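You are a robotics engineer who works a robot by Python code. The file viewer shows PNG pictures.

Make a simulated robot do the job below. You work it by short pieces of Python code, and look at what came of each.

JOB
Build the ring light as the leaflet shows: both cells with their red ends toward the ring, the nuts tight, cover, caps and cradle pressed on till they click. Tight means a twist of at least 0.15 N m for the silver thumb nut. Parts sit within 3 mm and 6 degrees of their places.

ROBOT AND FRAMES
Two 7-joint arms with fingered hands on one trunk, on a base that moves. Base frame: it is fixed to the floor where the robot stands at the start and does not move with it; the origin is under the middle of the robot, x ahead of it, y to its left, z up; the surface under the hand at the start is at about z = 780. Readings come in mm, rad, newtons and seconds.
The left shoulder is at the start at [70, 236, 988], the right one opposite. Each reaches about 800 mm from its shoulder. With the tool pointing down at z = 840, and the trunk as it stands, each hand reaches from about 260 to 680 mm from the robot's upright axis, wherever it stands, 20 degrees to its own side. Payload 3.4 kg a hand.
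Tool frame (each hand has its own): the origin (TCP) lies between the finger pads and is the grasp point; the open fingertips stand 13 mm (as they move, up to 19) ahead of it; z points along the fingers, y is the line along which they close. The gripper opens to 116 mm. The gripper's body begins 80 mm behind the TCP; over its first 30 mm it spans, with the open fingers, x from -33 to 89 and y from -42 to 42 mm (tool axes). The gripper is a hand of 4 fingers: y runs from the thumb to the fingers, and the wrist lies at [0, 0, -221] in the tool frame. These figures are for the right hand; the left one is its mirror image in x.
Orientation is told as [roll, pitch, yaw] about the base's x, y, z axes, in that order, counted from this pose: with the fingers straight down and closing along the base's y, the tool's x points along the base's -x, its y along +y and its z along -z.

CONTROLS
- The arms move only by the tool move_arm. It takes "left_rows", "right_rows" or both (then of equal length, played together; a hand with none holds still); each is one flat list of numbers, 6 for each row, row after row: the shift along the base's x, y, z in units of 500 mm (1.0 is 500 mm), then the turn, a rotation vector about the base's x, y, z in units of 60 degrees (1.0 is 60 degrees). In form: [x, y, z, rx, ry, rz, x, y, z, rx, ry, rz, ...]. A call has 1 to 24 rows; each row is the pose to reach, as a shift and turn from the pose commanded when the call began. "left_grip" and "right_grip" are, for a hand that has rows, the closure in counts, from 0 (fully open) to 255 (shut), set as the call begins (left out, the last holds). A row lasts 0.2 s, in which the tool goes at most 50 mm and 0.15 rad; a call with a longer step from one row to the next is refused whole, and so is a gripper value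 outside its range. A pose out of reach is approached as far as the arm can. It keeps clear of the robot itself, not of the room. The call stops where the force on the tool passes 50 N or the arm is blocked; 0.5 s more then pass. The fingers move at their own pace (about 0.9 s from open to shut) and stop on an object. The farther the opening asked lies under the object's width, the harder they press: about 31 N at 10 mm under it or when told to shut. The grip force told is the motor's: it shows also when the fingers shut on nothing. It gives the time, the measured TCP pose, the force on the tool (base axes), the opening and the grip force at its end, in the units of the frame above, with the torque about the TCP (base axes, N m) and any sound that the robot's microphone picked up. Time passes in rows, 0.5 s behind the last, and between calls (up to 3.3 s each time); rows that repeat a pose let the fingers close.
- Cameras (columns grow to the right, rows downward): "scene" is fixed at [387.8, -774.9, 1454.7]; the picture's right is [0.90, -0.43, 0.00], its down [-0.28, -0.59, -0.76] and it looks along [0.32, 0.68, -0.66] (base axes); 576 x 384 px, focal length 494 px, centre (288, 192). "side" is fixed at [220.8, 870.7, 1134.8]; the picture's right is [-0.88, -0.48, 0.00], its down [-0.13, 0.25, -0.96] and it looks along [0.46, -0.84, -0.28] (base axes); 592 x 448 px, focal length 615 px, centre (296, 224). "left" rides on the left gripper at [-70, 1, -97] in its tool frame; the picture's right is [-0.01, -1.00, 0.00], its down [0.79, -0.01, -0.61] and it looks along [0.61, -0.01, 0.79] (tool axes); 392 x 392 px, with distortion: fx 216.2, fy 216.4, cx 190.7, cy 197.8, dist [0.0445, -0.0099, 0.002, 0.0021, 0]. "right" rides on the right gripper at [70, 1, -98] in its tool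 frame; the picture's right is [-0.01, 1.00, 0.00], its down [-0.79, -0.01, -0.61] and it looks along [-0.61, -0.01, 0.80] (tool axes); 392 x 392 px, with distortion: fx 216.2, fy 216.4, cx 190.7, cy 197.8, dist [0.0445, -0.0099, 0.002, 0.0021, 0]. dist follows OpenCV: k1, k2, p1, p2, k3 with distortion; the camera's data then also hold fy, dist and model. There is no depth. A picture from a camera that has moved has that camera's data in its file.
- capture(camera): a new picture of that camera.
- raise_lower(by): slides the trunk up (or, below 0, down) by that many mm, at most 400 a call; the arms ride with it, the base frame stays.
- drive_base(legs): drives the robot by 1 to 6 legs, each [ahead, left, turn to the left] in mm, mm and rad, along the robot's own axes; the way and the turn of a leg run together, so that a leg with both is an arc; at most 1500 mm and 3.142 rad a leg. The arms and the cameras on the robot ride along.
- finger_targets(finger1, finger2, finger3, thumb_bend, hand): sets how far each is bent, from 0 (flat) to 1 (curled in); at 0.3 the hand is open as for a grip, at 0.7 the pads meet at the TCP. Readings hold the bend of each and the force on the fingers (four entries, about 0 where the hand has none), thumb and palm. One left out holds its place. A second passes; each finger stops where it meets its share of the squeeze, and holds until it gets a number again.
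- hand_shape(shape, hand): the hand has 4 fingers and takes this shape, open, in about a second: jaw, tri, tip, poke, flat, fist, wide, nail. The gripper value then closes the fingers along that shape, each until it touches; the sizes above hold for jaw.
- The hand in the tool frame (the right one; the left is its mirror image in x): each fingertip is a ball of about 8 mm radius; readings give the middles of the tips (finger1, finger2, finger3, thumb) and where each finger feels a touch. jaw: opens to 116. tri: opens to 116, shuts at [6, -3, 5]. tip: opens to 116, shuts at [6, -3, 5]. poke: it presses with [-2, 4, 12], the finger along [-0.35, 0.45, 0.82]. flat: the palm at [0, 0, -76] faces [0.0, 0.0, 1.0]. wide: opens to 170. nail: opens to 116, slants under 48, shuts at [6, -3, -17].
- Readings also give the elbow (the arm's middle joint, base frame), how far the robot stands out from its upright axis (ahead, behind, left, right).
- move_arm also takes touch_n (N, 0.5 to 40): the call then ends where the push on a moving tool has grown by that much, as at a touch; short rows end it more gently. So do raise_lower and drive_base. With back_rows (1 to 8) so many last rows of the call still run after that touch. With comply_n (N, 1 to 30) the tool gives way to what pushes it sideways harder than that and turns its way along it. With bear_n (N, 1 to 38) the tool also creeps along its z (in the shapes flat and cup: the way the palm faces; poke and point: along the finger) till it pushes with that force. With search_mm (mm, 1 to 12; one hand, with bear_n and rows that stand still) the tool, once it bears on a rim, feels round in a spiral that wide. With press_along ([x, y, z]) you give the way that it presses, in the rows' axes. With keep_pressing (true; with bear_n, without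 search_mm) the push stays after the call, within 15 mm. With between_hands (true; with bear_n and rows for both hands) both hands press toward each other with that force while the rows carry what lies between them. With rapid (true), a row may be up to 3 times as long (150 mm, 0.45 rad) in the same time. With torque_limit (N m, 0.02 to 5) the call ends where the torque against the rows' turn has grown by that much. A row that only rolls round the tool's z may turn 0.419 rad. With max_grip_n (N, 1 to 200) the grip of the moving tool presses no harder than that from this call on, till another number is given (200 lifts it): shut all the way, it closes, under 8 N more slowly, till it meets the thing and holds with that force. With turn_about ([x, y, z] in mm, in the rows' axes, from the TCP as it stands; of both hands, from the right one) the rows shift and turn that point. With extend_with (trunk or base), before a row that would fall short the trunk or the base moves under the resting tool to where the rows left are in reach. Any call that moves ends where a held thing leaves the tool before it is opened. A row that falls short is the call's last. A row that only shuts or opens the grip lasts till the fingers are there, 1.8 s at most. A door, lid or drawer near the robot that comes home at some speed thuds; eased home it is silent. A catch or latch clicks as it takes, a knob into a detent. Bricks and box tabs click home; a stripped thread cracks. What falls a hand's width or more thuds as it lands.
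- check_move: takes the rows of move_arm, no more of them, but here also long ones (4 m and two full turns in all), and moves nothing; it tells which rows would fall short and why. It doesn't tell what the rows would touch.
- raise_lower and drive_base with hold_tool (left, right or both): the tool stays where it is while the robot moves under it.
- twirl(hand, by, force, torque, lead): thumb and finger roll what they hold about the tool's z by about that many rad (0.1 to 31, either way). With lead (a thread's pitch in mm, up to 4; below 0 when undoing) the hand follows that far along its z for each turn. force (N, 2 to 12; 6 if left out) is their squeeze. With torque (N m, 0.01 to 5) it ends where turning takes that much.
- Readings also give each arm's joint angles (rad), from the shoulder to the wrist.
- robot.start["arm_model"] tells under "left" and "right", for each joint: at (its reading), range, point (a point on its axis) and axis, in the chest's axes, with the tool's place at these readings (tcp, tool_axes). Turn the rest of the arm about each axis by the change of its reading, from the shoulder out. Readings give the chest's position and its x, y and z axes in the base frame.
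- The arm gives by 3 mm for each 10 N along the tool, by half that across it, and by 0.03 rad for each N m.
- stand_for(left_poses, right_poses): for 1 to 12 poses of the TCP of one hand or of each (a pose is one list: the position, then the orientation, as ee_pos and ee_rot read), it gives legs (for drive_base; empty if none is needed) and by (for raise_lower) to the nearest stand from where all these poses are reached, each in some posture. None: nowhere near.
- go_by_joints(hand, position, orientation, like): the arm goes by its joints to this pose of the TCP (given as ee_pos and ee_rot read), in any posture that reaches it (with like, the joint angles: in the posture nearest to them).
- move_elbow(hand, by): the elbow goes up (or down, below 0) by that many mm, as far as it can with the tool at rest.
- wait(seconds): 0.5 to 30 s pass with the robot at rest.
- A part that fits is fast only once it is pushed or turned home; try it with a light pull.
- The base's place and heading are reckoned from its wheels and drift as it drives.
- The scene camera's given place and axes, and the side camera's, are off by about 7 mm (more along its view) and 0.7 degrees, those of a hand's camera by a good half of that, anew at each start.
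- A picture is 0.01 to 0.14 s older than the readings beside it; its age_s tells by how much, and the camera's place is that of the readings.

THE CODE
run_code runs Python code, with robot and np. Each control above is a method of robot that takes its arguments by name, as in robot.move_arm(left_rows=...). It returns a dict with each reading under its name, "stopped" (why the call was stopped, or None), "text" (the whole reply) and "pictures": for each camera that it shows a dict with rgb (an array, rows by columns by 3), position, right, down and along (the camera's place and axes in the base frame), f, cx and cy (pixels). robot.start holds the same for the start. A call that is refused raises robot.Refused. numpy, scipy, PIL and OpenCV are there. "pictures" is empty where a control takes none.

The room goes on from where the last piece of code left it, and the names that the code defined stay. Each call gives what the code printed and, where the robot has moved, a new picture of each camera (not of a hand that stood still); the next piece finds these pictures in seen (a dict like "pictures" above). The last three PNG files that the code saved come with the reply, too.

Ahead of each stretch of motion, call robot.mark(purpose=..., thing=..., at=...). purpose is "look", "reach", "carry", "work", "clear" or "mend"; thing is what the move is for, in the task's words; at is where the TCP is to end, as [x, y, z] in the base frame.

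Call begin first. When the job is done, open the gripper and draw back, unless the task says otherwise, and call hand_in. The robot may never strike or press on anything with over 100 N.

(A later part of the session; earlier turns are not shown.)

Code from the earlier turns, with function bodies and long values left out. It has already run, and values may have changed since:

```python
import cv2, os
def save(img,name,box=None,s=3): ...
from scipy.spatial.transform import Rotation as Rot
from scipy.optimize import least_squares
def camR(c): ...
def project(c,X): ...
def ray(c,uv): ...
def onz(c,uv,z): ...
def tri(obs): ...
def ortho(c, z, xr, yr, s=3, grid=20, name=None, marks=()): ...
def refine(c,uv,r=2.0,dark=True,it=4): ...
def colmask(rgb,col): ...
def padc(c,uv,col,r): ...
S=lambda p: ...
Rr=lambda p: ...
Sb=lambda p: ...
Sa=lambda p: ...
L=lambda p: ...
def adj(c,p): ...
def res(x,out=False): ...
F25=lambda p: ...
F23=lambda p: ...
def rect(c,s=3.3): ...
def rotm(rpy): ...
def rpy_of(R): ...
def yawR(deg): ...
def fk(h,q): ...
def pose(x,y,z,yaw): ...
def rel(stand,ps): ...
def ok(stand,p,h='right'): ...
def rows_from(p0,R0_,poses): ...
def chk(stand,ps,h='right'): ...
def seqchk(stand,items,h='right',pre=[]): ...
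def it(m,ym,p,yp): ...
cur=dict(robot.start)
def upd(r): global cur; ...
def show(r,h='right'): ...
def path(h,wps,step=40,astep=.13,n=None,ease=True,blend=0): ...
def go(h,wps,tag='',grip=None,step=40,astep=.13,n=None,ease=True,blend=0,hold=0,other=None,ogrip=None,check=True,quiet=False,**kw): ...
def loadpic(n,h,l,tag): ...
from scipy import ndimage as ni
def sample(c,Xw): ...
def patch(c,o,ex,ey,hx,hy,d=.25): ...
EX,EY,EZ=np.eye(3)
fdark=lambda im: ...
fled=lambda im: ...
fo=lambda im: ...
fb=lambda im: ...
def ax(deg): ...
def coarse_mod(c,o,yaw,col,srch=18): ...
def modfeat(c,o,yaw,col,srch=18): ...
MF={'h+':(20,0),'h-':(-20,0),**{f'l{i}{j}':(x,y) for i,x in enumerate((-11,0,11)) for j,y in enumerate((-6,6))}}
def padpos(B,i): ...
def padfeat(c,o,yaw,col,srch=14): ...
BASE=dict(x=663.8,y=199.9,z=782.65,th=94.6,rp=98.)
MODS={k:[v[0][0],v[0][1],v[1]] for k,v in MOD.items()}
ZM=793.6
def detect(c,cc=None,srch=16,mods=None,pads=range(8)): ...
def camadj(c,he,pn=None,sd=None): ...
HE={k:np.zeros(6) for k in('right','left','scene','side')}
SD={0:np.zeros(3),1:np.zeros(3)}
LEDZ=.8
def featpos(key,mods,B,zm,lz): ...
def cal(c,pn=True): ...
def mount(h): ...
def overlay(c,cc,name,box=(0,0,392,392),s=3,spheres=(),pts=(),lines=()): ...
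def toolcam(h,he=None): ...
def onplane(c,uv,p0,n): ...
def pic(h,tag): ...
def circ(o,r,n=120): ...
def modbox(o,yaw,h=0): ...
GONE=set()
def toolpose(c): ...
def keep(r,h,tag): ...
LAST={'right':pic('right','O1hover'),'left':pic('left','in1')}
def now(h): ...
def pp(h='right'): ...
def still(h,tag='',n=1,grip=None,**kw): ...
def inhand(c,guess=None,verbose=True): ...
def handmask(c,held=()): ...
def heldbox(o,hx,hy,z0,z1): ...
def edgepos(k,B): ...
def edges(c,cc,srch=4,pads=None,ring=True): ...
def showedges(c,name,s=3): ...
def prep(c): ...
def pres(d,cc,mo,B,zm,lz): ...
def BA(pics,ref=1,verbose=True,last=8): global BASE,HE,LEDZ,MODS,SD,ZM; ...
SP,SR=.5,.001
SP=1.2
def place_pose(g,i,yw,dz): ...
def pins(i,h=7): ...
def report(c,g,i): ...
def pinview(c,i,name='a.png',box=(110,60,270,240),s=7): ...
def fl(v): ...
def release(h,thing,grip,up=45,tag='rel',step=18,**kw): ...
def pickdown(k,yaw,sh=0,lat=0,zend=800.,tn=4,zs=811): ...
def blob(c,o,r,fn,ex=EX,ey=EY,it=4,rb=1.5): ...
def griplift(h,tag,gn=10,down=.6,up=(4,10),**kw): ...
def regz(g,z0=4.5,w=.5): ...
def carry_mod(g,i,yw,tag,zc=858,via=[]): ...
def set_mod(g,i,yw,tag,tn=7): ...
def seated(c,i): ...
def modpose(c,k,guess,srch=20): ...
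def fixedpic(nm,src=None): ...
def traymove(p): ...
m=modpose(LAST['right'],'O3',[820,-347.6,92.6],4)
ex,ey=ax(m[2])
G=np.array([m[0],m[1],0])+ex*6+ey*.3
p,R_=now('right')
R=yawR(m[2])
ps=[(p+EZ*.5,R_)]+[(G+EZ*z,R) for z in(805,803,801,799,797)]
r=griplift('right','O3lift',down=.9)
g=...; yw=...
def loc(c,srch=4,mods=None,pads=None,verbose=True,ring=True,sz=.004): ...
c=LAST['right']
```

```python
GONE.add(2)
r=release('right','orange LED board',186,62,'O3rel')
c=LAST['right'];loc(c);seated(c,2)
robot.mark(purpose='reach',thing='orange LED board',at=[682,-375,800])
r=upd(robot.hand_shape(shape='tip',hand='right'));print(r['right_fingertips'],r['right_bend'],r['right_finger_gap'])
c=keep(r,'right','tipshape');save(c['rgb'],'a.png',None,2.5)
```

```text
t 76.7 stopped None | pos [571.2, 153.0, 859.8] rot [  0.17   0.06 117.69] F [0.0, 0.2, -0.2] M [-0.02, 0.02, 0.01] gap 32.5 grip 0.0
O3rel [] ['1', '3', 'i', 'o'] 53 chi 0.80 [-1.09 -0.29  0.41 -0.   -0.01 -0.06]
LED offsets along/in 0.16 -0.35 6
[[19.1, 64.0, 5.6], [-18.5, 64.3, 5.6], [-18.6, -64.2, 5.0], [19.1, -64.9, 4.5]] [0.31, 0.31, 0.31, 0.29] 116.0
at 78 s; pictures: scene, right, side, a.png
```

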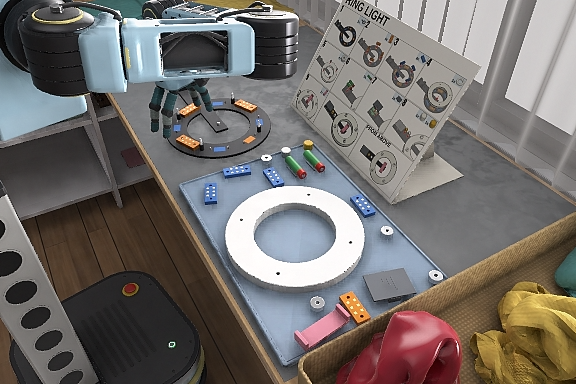

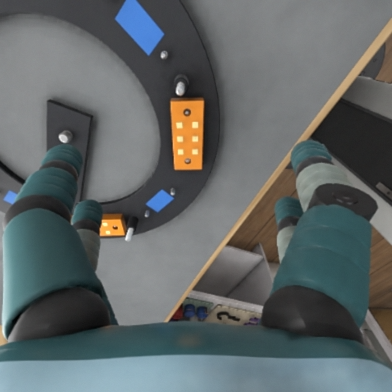

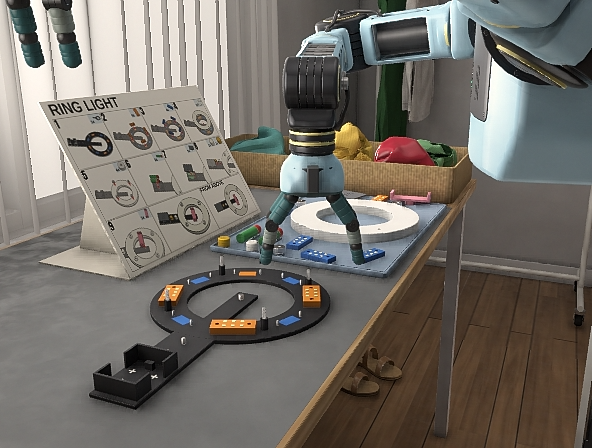

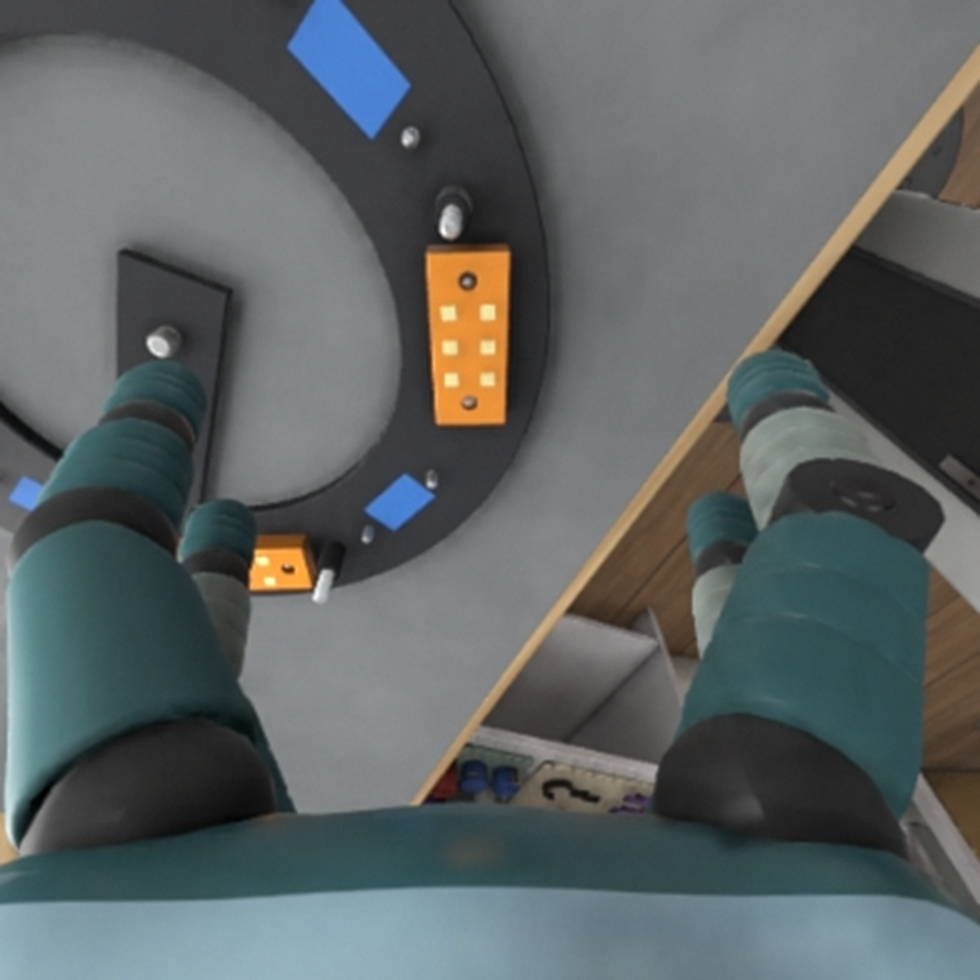

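```python
m=MODS['O4n'];G=np.array([m[0],m[1]+36,0])
r=go('right',[((655,0,870),105),((690,-200,875),95),(G+EZ*860,m[2])],'O4pre',step=42,blend=2,grip=186)
print(r['right_fingertips'],r['right_bend'])
c=LAST['right'];loc(c);pp()
overlay(c,toolcam('right'),'a.png',(0,0,392,330),3.3,spheres=[(t,8) for t in c['tips']]);
ortho(cal(c),ZM,(560,800),(-470,-320),6,10,'b.png');
```

```text
t 81.6 stopped None | pos [680.9, -365.4, 863.5] rot [-0.29 -0.34 91.04] F [0.2, 0.1, 0.2] M [-0.05, -0.04, 0.01] gap 30.6 grip 0.0
{"right joints allow a turn about the tool's z of": [2.793, -3.142]}
[[18.5, 23.3, 5.3], [-19.0, 24.2, 4.7], [-18.9, -23.7, 4.8], [19.2, -24.0, 5.2]] [0.59, 0.59, 0.59, 0.6]
O4pre ['O4n'] [] 0 chi 0.66 [-0.27 -0.86 -0.02 -0.    0.    0.02]
est [ 682.71 -364.95  860.84] [-0.33 -0.29 90.96]
at 82 s; pictures: scene, right, side, a.png, b.png
```

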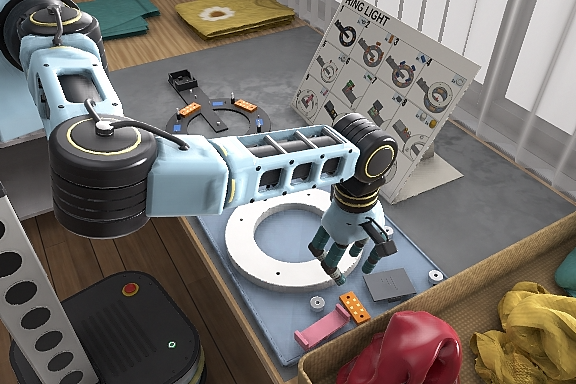

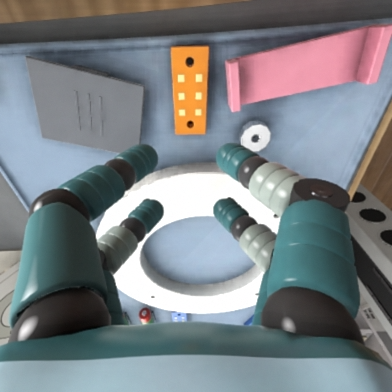

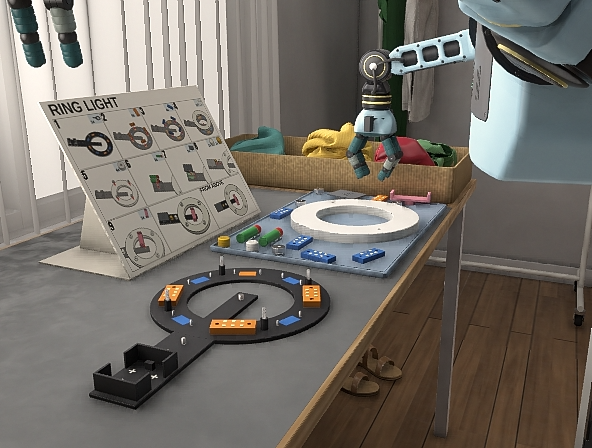

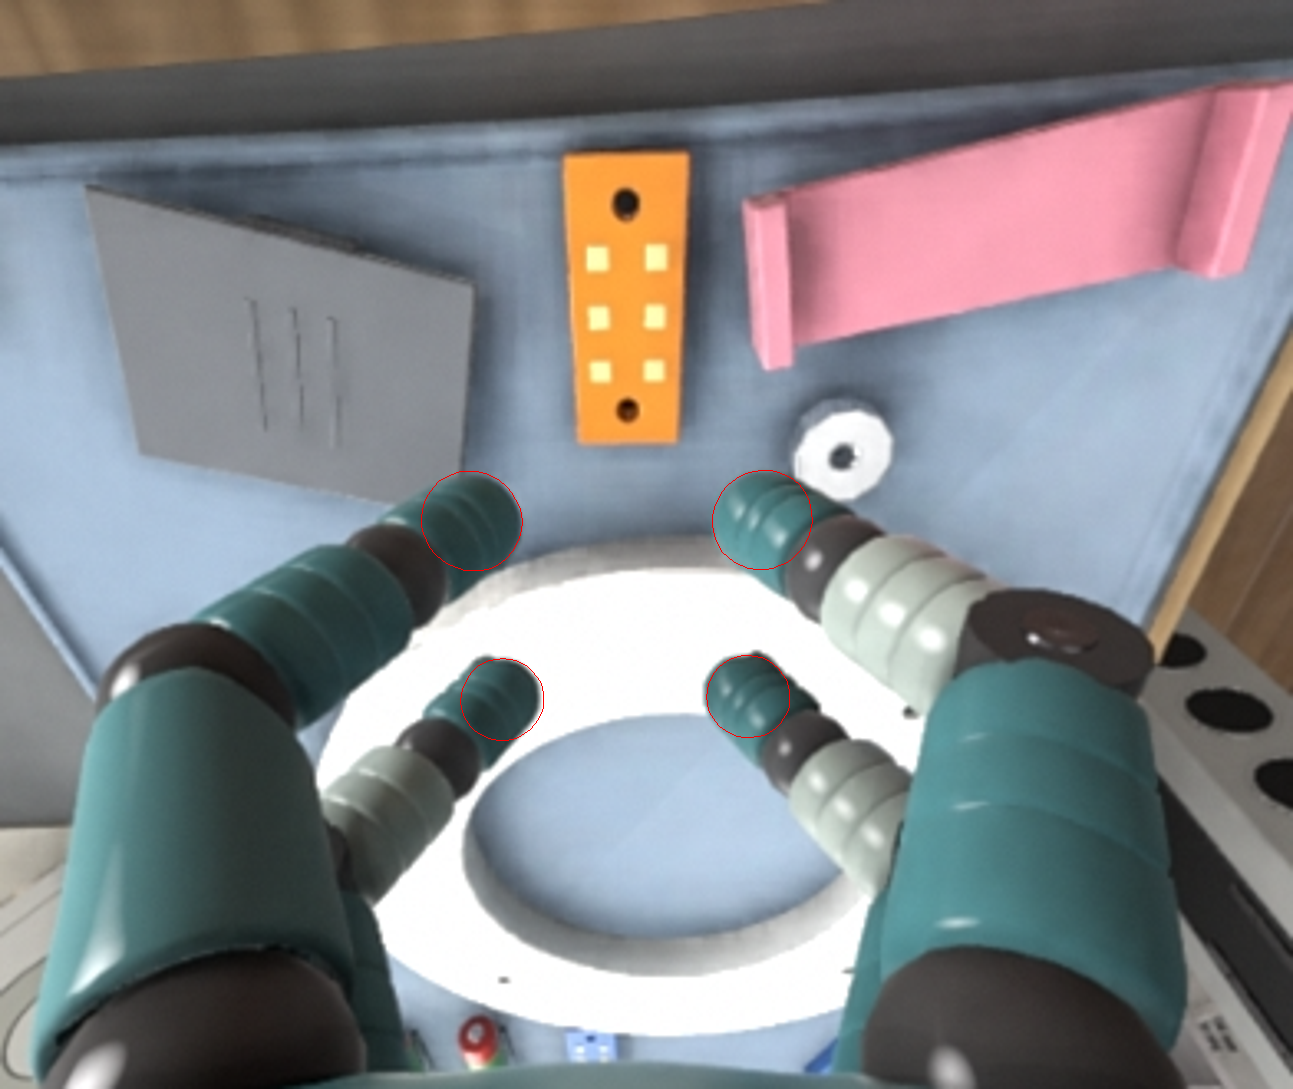

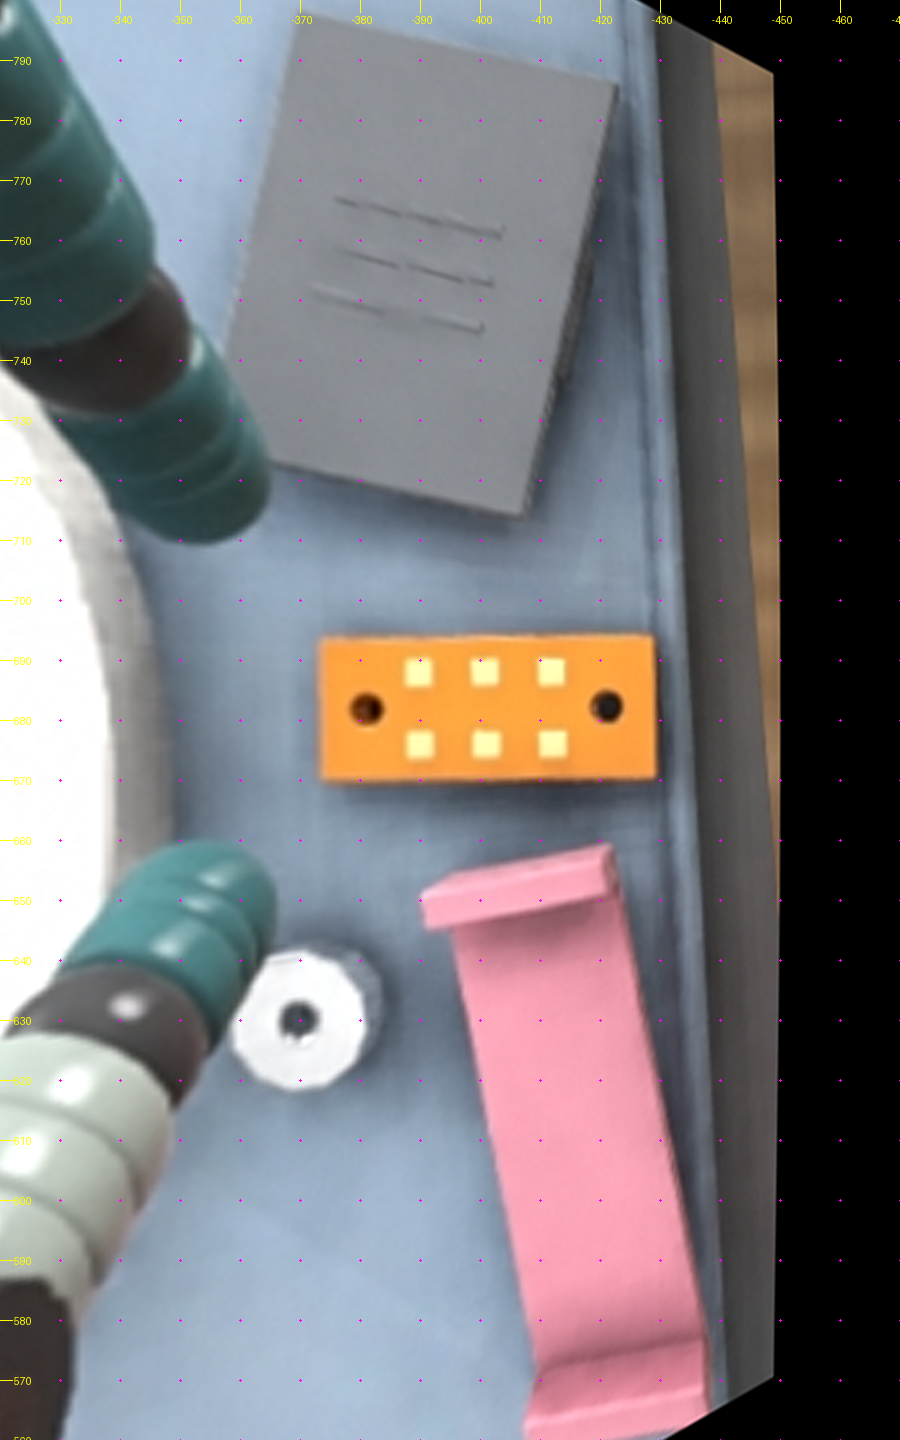

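```python
m=modpose(LAST['right'],'O4',MODS['O4n'],4);print(m)
r=upd(robot.finger_targets(finger2=.3,finger3=.3,hand='right'));print(r['right_fingertips'],r['right_bend'],r['right_finger_gap'],r['right_shape'])
keep(r,'right','O4spread');loc(LAST['right'])
ex,ey=ax(m[2]);G=np.array([m[0],m[1],0])+ex*(19+17.5)
r=go('right',[(G+EZ*828,m[2])],'O4pre2',step=18);print(r['right_fingertips'])
c=LAST['right'];loc(c);pp()
overlay(c,toolcam('right'),'a.png',(0,0,392,330),3.3,spheres=[(t,8) for t in c['tips']]);
```

```text
[ 682.   -401.19   90.62]
[[18.5, 23.3, 5.3], [-19.0, 44.1, 6.1], [-18.4, -44.2, 6.2], [19.2, -24.0, 5.2]] [0.59, 0.45, 0.45, 0.6] 32.0 fingers
O4spread ['O4n'] [] 0 chi 0.55 [-0.33 -0.72  0.04 -0.01  0.    0.02]
t 84.1 stopped None | pos [680.3, -364.3, 830.8] rot [ 0.06 -0.06 90.47] F [-0.2, 0.2, -0.1] M [-0.04, 0.03, 0.01] gap 32.0 grip 0.1
{"right joints allow a turn about the tool's z of": [2.793, -3.142]}
[[18.5, 23.3, 5.3], [-19.6, 51.7, 5.7], [-18.8, -52.4, 5.6], [19.2, -24.0, 5.2]]
O4pre2 ['O4n'] [] 0 chi 0.93 [ 0.79 -0.8  -1.71 -0.   -0.    0.03]
est [ 681.38 -364.85  828.62] [ 0.12 -0.03 90.58]
at 84 s; pictures: scene, right, side, a.png
```

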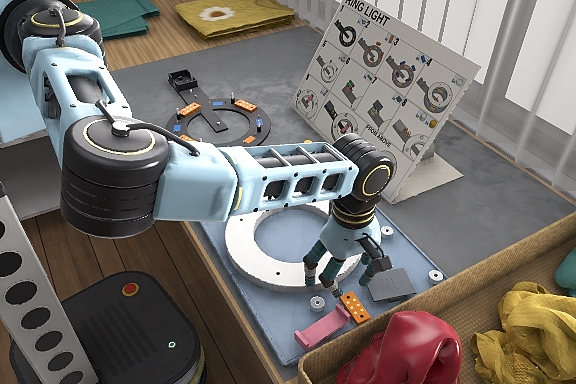

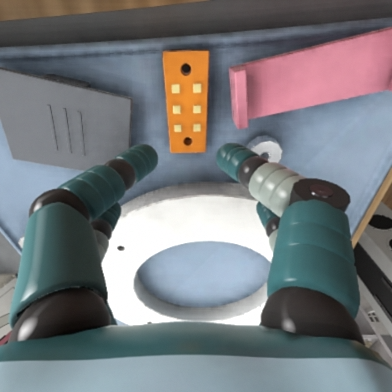

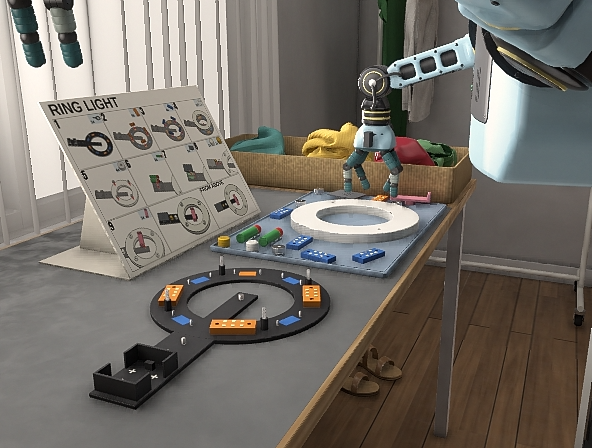

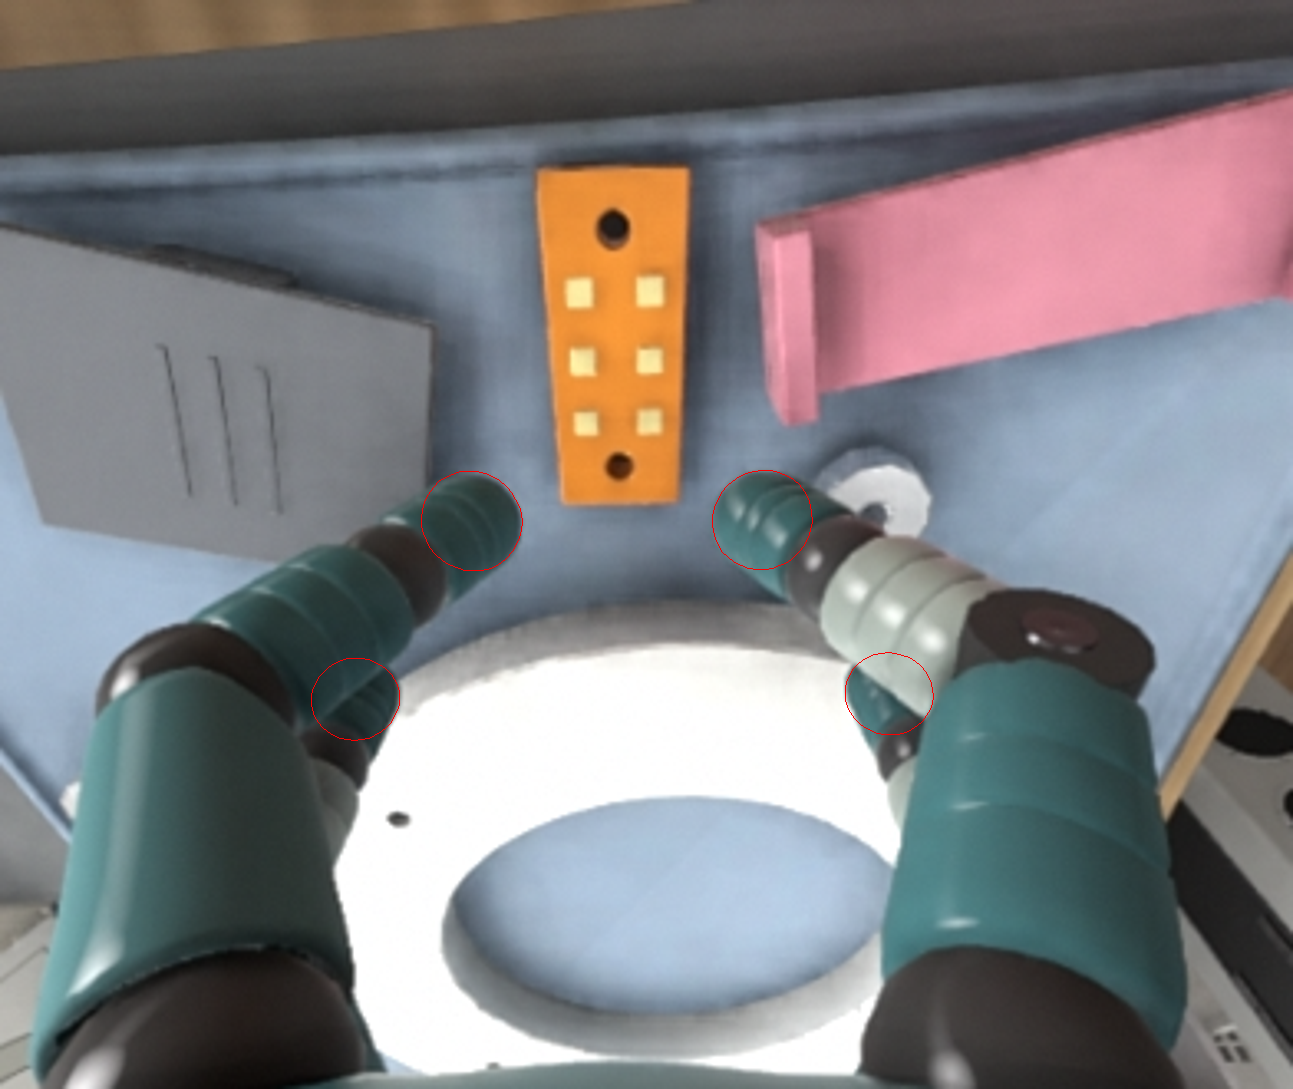

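```python
print(cur['right_bend'])
r=upd(robot.finger_targets(finger2=.27,finger3=.27,hand='right'));print(r['right_fingertips'],r['right_bend'],r['right_finger_gap'],r['right_shape'],r['t'])
```

```text
[0.59, 0.4, 0.4, 0.6]
[[18.5, 23.3, 5.3], [-18.9, 64.3, 5.1], [-19.1, -63.1, 5.6], [19.2, -24.0, 5.2]] [0.59, 0.31, 0.32, 0.6] 32.0 fingers 85.5
at 85 s; pictures: scene, side
```

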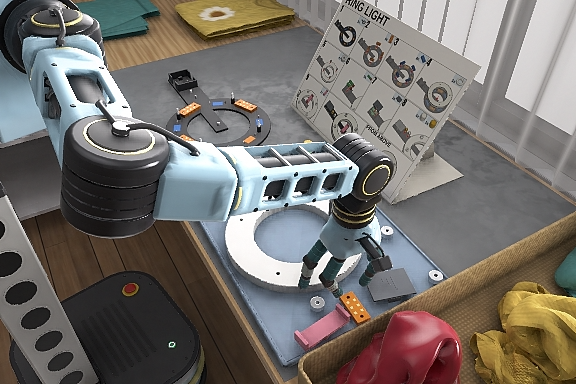

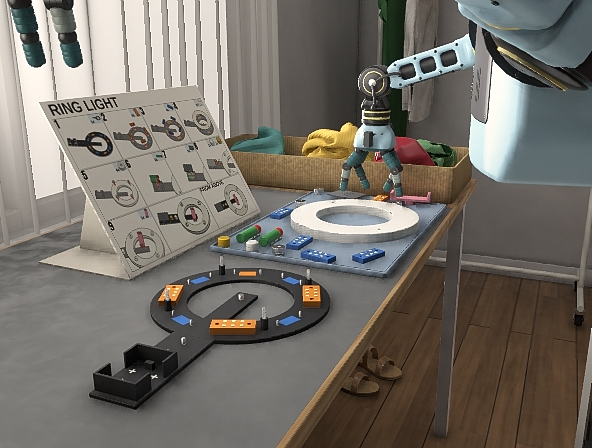

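```python
Rp=yawR(m[2])@Rot.from_rotvec([0,np.radians(-1.2),0]).as_matrix();print(Rp[:,0])
G=np.array([m[0],m[1],0])+ex*(19+17.3)
p,R_=now('right')
ps=[(G+EZ*z,Rp) for z in(820,812,807,804,802,800,798,796.5)]
r=upd(robot.move_arm(right_rows=rows_from(p,R_,ps),touch_n=3.5));keep(r,'right','O4down');show(r);print(r['right_fingertips'],r.get('right_touch'))
c=LAST['right'];loc(c);pp();g=inhand(c,[36,0,4.5,0,0,0]);save(c['rgb'],'a.png',(60,20,330,250),4.5)
```

```text
[ 0.01 -1.   -0.02]
t 87.8 stopped stopped in row 8 (right hand): the force on the tool changed by as much as was asked; the commanded pose now lies on the row's line, as far along as the tool got | pos [679.4, -364.5, 802.5] rot [ 0.23 -1.09 90.64] F [0.0, -0.7, 0.1] M [0.01, -0.04, 0.01] gap 31.8 grip 0.2
[[18.5, 23.3, 5.3], [-20.1, 68.8, 3.7], [-19.1, -67.6, 4.2], [18.8, -22.8, 4.3]] [None, None, None, [23.3, -24.7, 14.4]]
O4down ['O4n'] [] 0 chi 0.52 [ 1.03  0.17 -0.87  0.   -0.01  0.03]
est [ 681.82 -365.63  800.64] [ 0.14 -1.06 90.7 ]
inhand [35.7   0.25  4.5 ] [-0.25  1.26 -0.04] n 8 rms 0.06 score 0.94
at 88 s; pictures: scene, right, side, a.png
```

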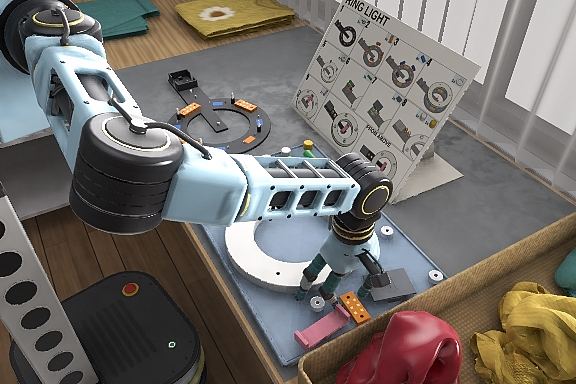

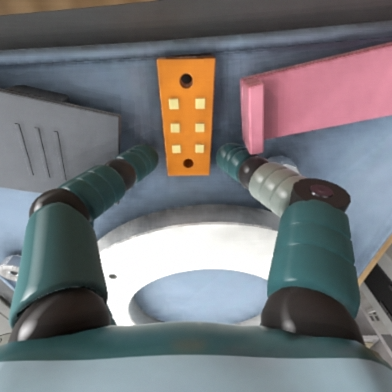

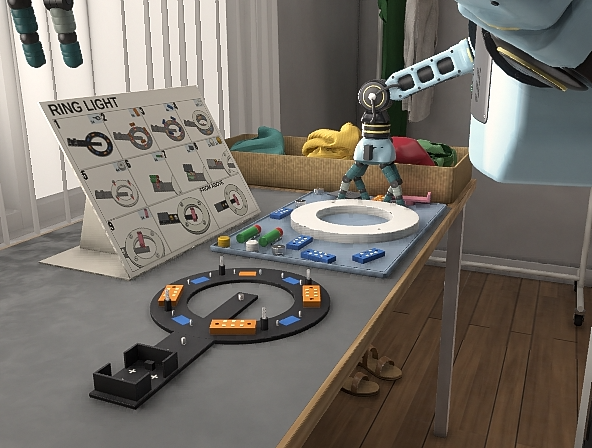

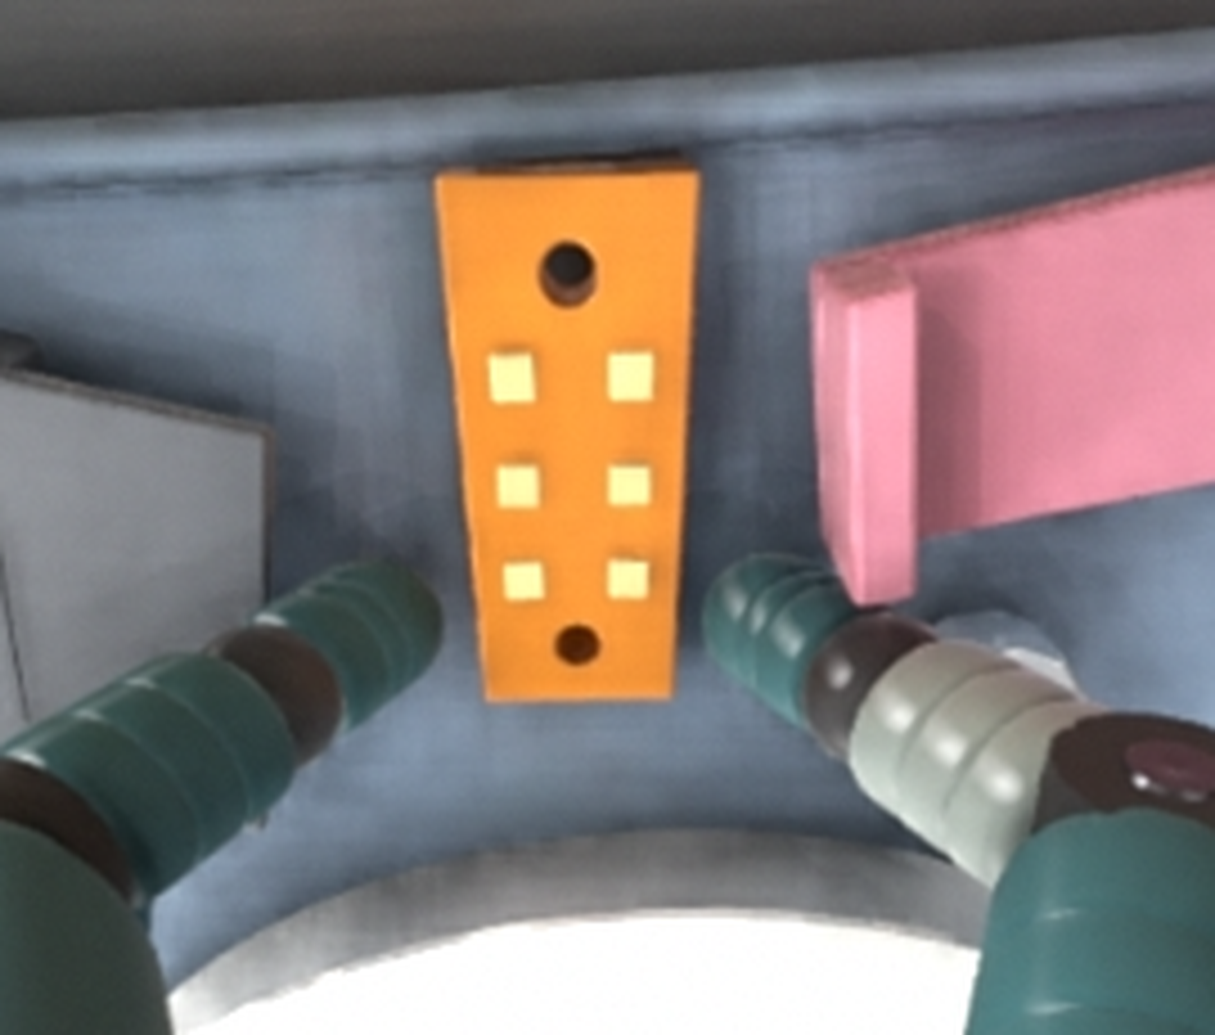

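```python
r=upd(robot.finger_targets(finger1=.75,thumb_bend=.75,hand='right'));show(r);print(r['right_fingertips'],r['right_bend'],r['right_finger forces'],r.get('right_touch'))
c=keep(r,'right','O4grip');GONE.add('O4n');g=inhand(c,g)
```

```text
t 88.9 stopped None | pos [678.9, -364.5, 803.1] rot [ 0.11 -1.09 90.64] F [0.6, 0.3, 2.5] M [-0.01, -0.06, 0.0] gap 20.6 grip 5.7
[[19.3, 19.0, 3.4], [-20.1, 68.8, 3.7], [-19.1, -67.6, 4.2], [18.2, -17.3, 6.3]] [0.63, 0.27, 0.27, 0.65] [4.2, 0.0, 0.0, 0.1, 6.7, 0.0] [[18.8, 13.2, 5.3], None, None, [20.5, -13.9, 9.0]]
inhand [35.73  0.38  5.15] [-1.13  0.89 -0.26] n 8 rms 0.09 score 0.90
at 89 s; pictures: scene, right, side
```

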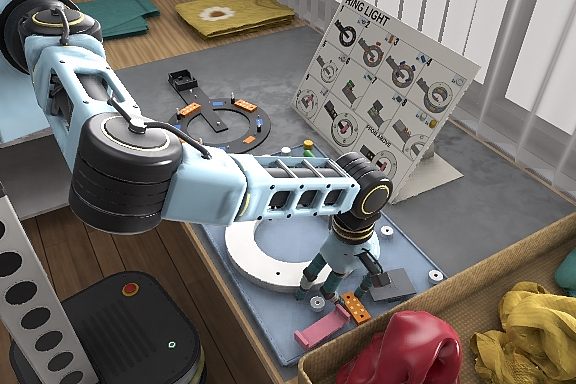

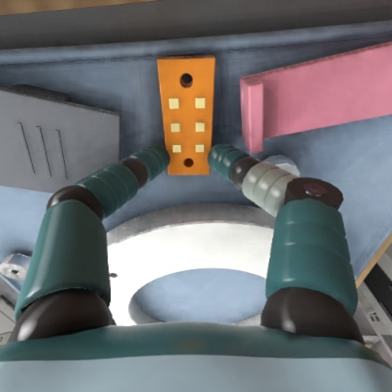

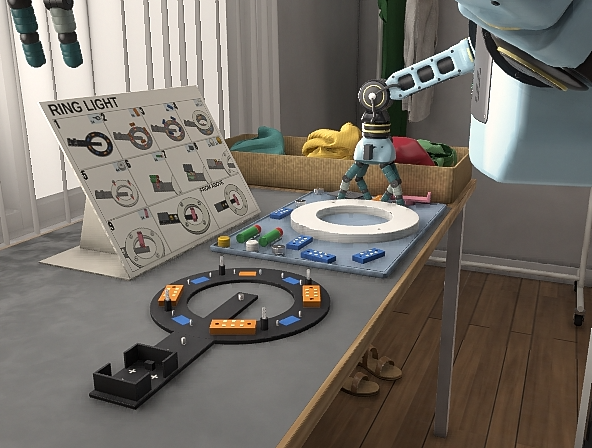

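```python
robot.mark(purpose='carry',thing='orange LED board',at=fl(padpos(BASE,4)[0]+EZ*13))
p,R=now('right')
r=go('right',[(p+EZ*8,None)],'O4lift',step=4,ease=False);print(r['right_fingertips'],r['right_finger forces'])
c=LAST['right'];g=inhand(c,g);save(c['rgb'],'a.png',(60,20,330,250),4.5)
```

```text
t 89.7 stopped None | pos [678.5, -364.9, 811.2] rot [ 0.23 -1.2  90.53] F [0.0, -0.5, -0.6] M [-0.01, 0.03, 0.02] gap 20.6 grip 4.4
{'right_touch': [[19.1, 12.6, 4.9], None, None, [17.6, -10.7, 6.7]], "right joints allow a turn about the tool's z of": [2.793, -2.967]}
[[19.3, 19.0, 3.4], [-20.1, 68.8, 3.7], [-19.1, -67.6, 4.2], [18.2, -17.3, 6.3]] [4.1, 0.1, 0.1, 0.0, 4.2, 0.0]
inhand [35.6   0.38  6.29] [-1.89 -1.82 -0.24] n 8 rms 0.10 score 0.90
at 90 s; pictures: scene, right, side, a.png
```

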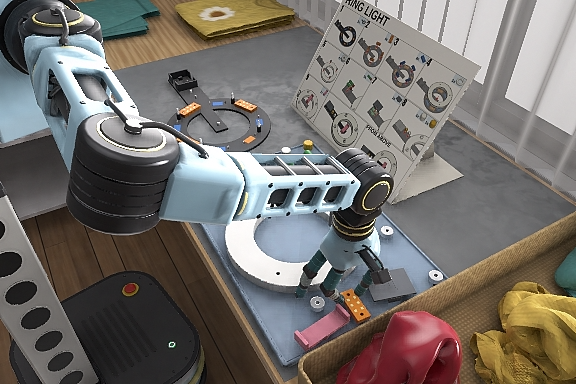

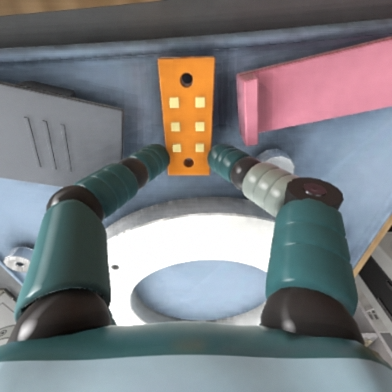

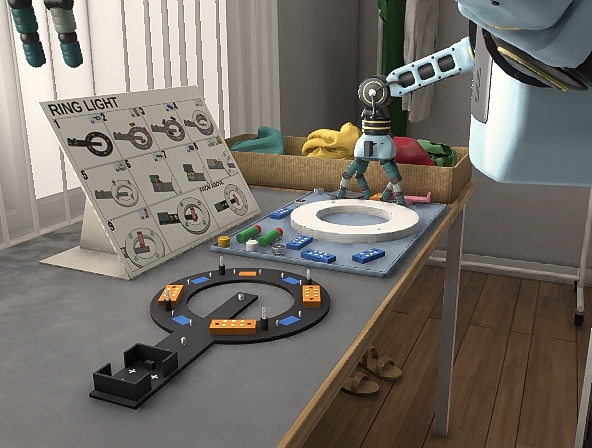

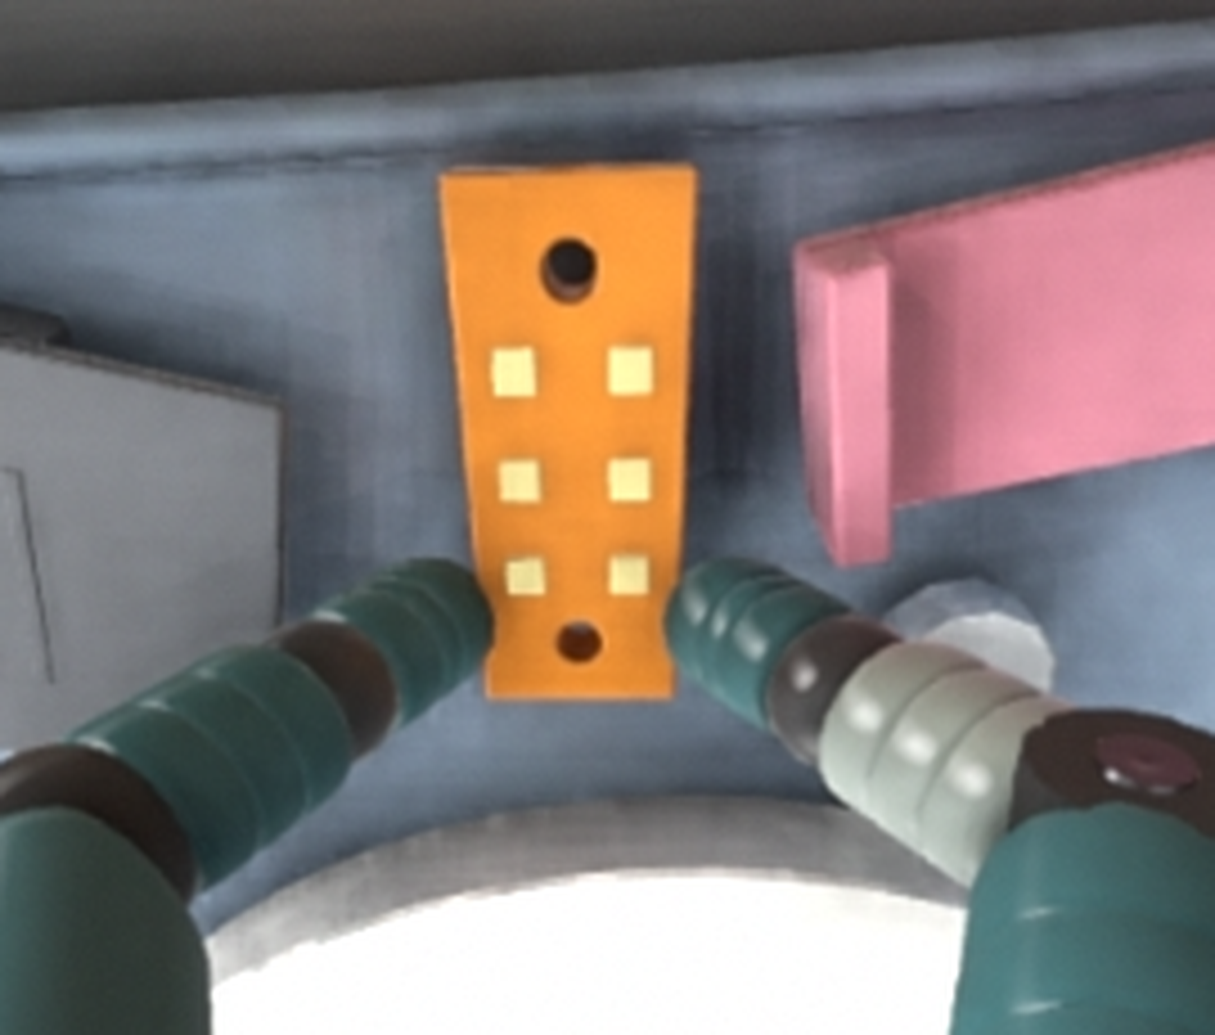

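```python
c=keep(None,'right','O4lift2');g2=inhand(c,g)
```

```text
inhand [35.6   0.38  6.3 ] [-1.92 -1.79 -0.23] n 8 rms 0.10 score 0.90
at 90 s; pictures: none, as the robot has not moved
```

```python
p,R=now('right')
r=go('right',[(p+EZ*26,None)],'O4lift3',step=10,ease=False)
c=LAST['right'];g=inhand(c,g)
```

```text
t 90.8 stopped None | pos [679.6, -364.0, 837.2] rot [ 0.23 -1.2  90.64] F [0.4, 0.9, -0.3] M [0.01, 0.01, 0.02] gap 20.6 grip 4.2
{'right_touch': [[17.9, 12.8, 6.2], None, None, [17.1, -11.6, 6.0]], "right joints allow a turn about the tool's z of": [2.793, -2.967]}
inhand [35.49  0.36  6.77] [-2.7  -2.83 -0.3 ] n 8 rms 0.12 score 0.84
at 91 s; pictures: scene, right, side
```

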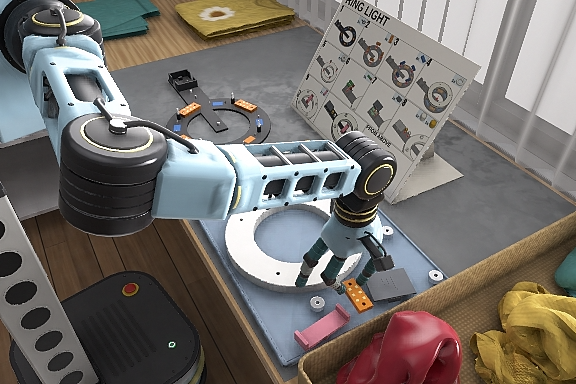

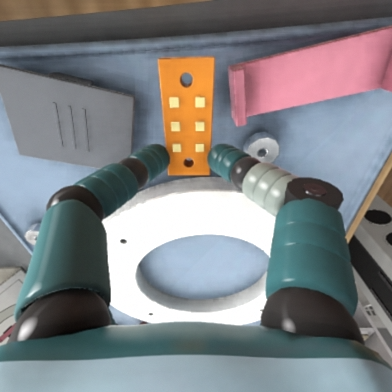

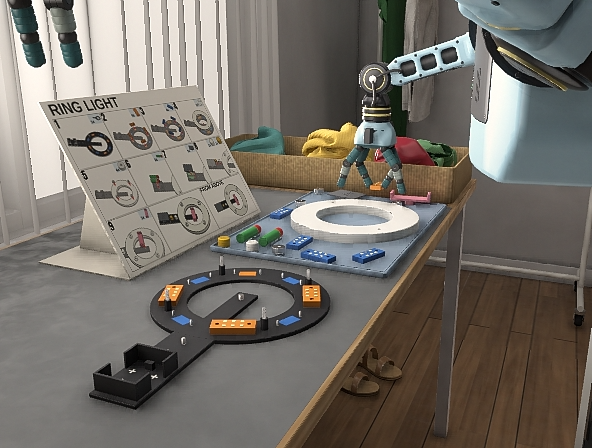

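```python
def inhand(c,guess=None,verbose=True,pt=.08):
    tc=toolcam(c)
    g=np.array([5,0,4.,0,0,0]) if guess is None else np.array(guess,float)
    F0=np.diag([1.,-1,-1])
    def pts(g):
        R=Rot.from_rotvec(g[3:]).as_matrix()@F0
        return R,np.array([g[:3]+R@[x,y,LEDZ if k[0]=='l' else 0] for k,(x,y) in MF.items()])
    g0=g.copy()
    for it_ in range(4):
        R,Xm=pts(g)
        if it_==0:
            im,v,A,B=patch(tc,g[:3],R[:,0],R[:,1],25+9,10+6,.5)
            a=np.arange(-25,25.01,.5);b=np.arange(-9,9.01,.5);TA,TB=np.meshgrid(a,b);T_=np.zeros_like(TA)
            for k,(x,y) in MF.items():
                if k[0]=='l':T_[(abs(TA-x)<2)&(abs(TB-y)<2)]=1
                else:T_[np.hypot(TA-x,TB)<2.5]=-1.3
            mm=cv2.matchTemplate(im.mean(2).astype(np.float32),ni.gaussian_filter(T_,2).astype(np.float32),cv2.TM_CCOEFF_NORMED);j,i=np.unravel_index(mm.argmax(),mm.shape)
            g[:3]+=R[:,0]*(A[0,i]+25)+R[:,1]*(B[j,0]+9);R,Xm=pts(g)
        U=[];idx=[]
        for i,k in enumerate(MF):
            b=blob(tc,Xm[i],3.6,fdark if k[0]=='h' else fled,R[:,0],R[:,1],rb=.8)
            if b is not None and np.linalg.norm(b[0]-Xm[i])<2.5:U.append(project(tc,b[0]));idx.append(i)
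        U=np.array(U)
        s=least_squares(lambda g:np.r_[(project(tc,pts(g)[1][idx])-U).ravel()/.1,(g[3:5]-g0[3:5])/pt],g,loss='soft_l1',x_scale=[1,1,1,.02,.02,.02]);g=s.x
    if verbose:print('inhand',g[:3],np.degrees(g[3:]),'n',len(idx),'rms %.2f'%(s.fun[:-2].std()*.1),'score %.2f'%mm.max())
    return g
def place6(g,i,yw,dz,comp=(1,1)):
    o,_=padpos(BASE,i)
    R=yawR(yw)@Rot.from_rotvec(g[3:]*[comp[0],comp[1],1]).as_matrix().T
    Rm=R@Rot.from_rotvec(g[3:]).as_matrix()
    bottom=g[:3]+Rot.from_rotvec(g[3:]).as_matrix()@[0,0,6]
    return o+EZ*(1.7+dz)-R@bottom,R
yw=padpos(BASE,4)[1]-360;print(yw)
ge=g.copy();ge[3]-=np.radians(2);ge[4]-=np.radians(3);ge[2]+=1
tp,tR=place6(ge,4,yw,14,(.5,.8));p,R=now('right')
r=go('right',[(p+[0,40,22],None),(np.r_[tp[:2],858],tR),(tp+EZ*15,tR),(tp,tR)],'O4low',step=44,blend=.7)
c=LAST['right'];g=inhand(c,ge);c['held']=[heldbox(g,30,14,g[2]-3,g[2]+11)];loc(c);pp();report(c,g,4);pinview(c,4,box=(110,20,270,220),s=6);showedges(c,'b.png');print(r['right_fingertips'])
```

```text
26.84925772836334
t 94.8 stopped None | pos [738.2, 121.4, 812.5] rot [-2.41  4.64 26.47] F [-0.4, 0.3, -0.6] M [-0.01, 0.01, 0.02] gap 20.3 grip 3.2
{'right_touch': [[17.9, 12.8, 6.3], None, None, [18.7, -11.1, 6.9]], "right joints allow a turn about the tool's z of": [0.524, -5.411]}
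inhand [35.39  0.49  7.13] [ 0.1  -3.2  -0.16] n 8 rms 0.07 score 0.89
O4low [] ['5', 'i', 'o'] 49 chi 0.64 [ 0.07 -0.87  0.15  0.01 -0.02 -0.21]
est [739.41 120.89 812.15] [-2.44  4.74 26.36]
board vs pad: along -0.33 inward 0.21 bottom above plate 15.37 yaw -0.18 tilt [ 1.56 -2.52]
[[19.3, 19.0, 3.4], [-20.1, 68.8, 3.7], [-19.3, -68.9, 4.3], [18.2, -17.3, 6.3]]
at 95 s; pictures: scene, right, side, a.png, b.png
```

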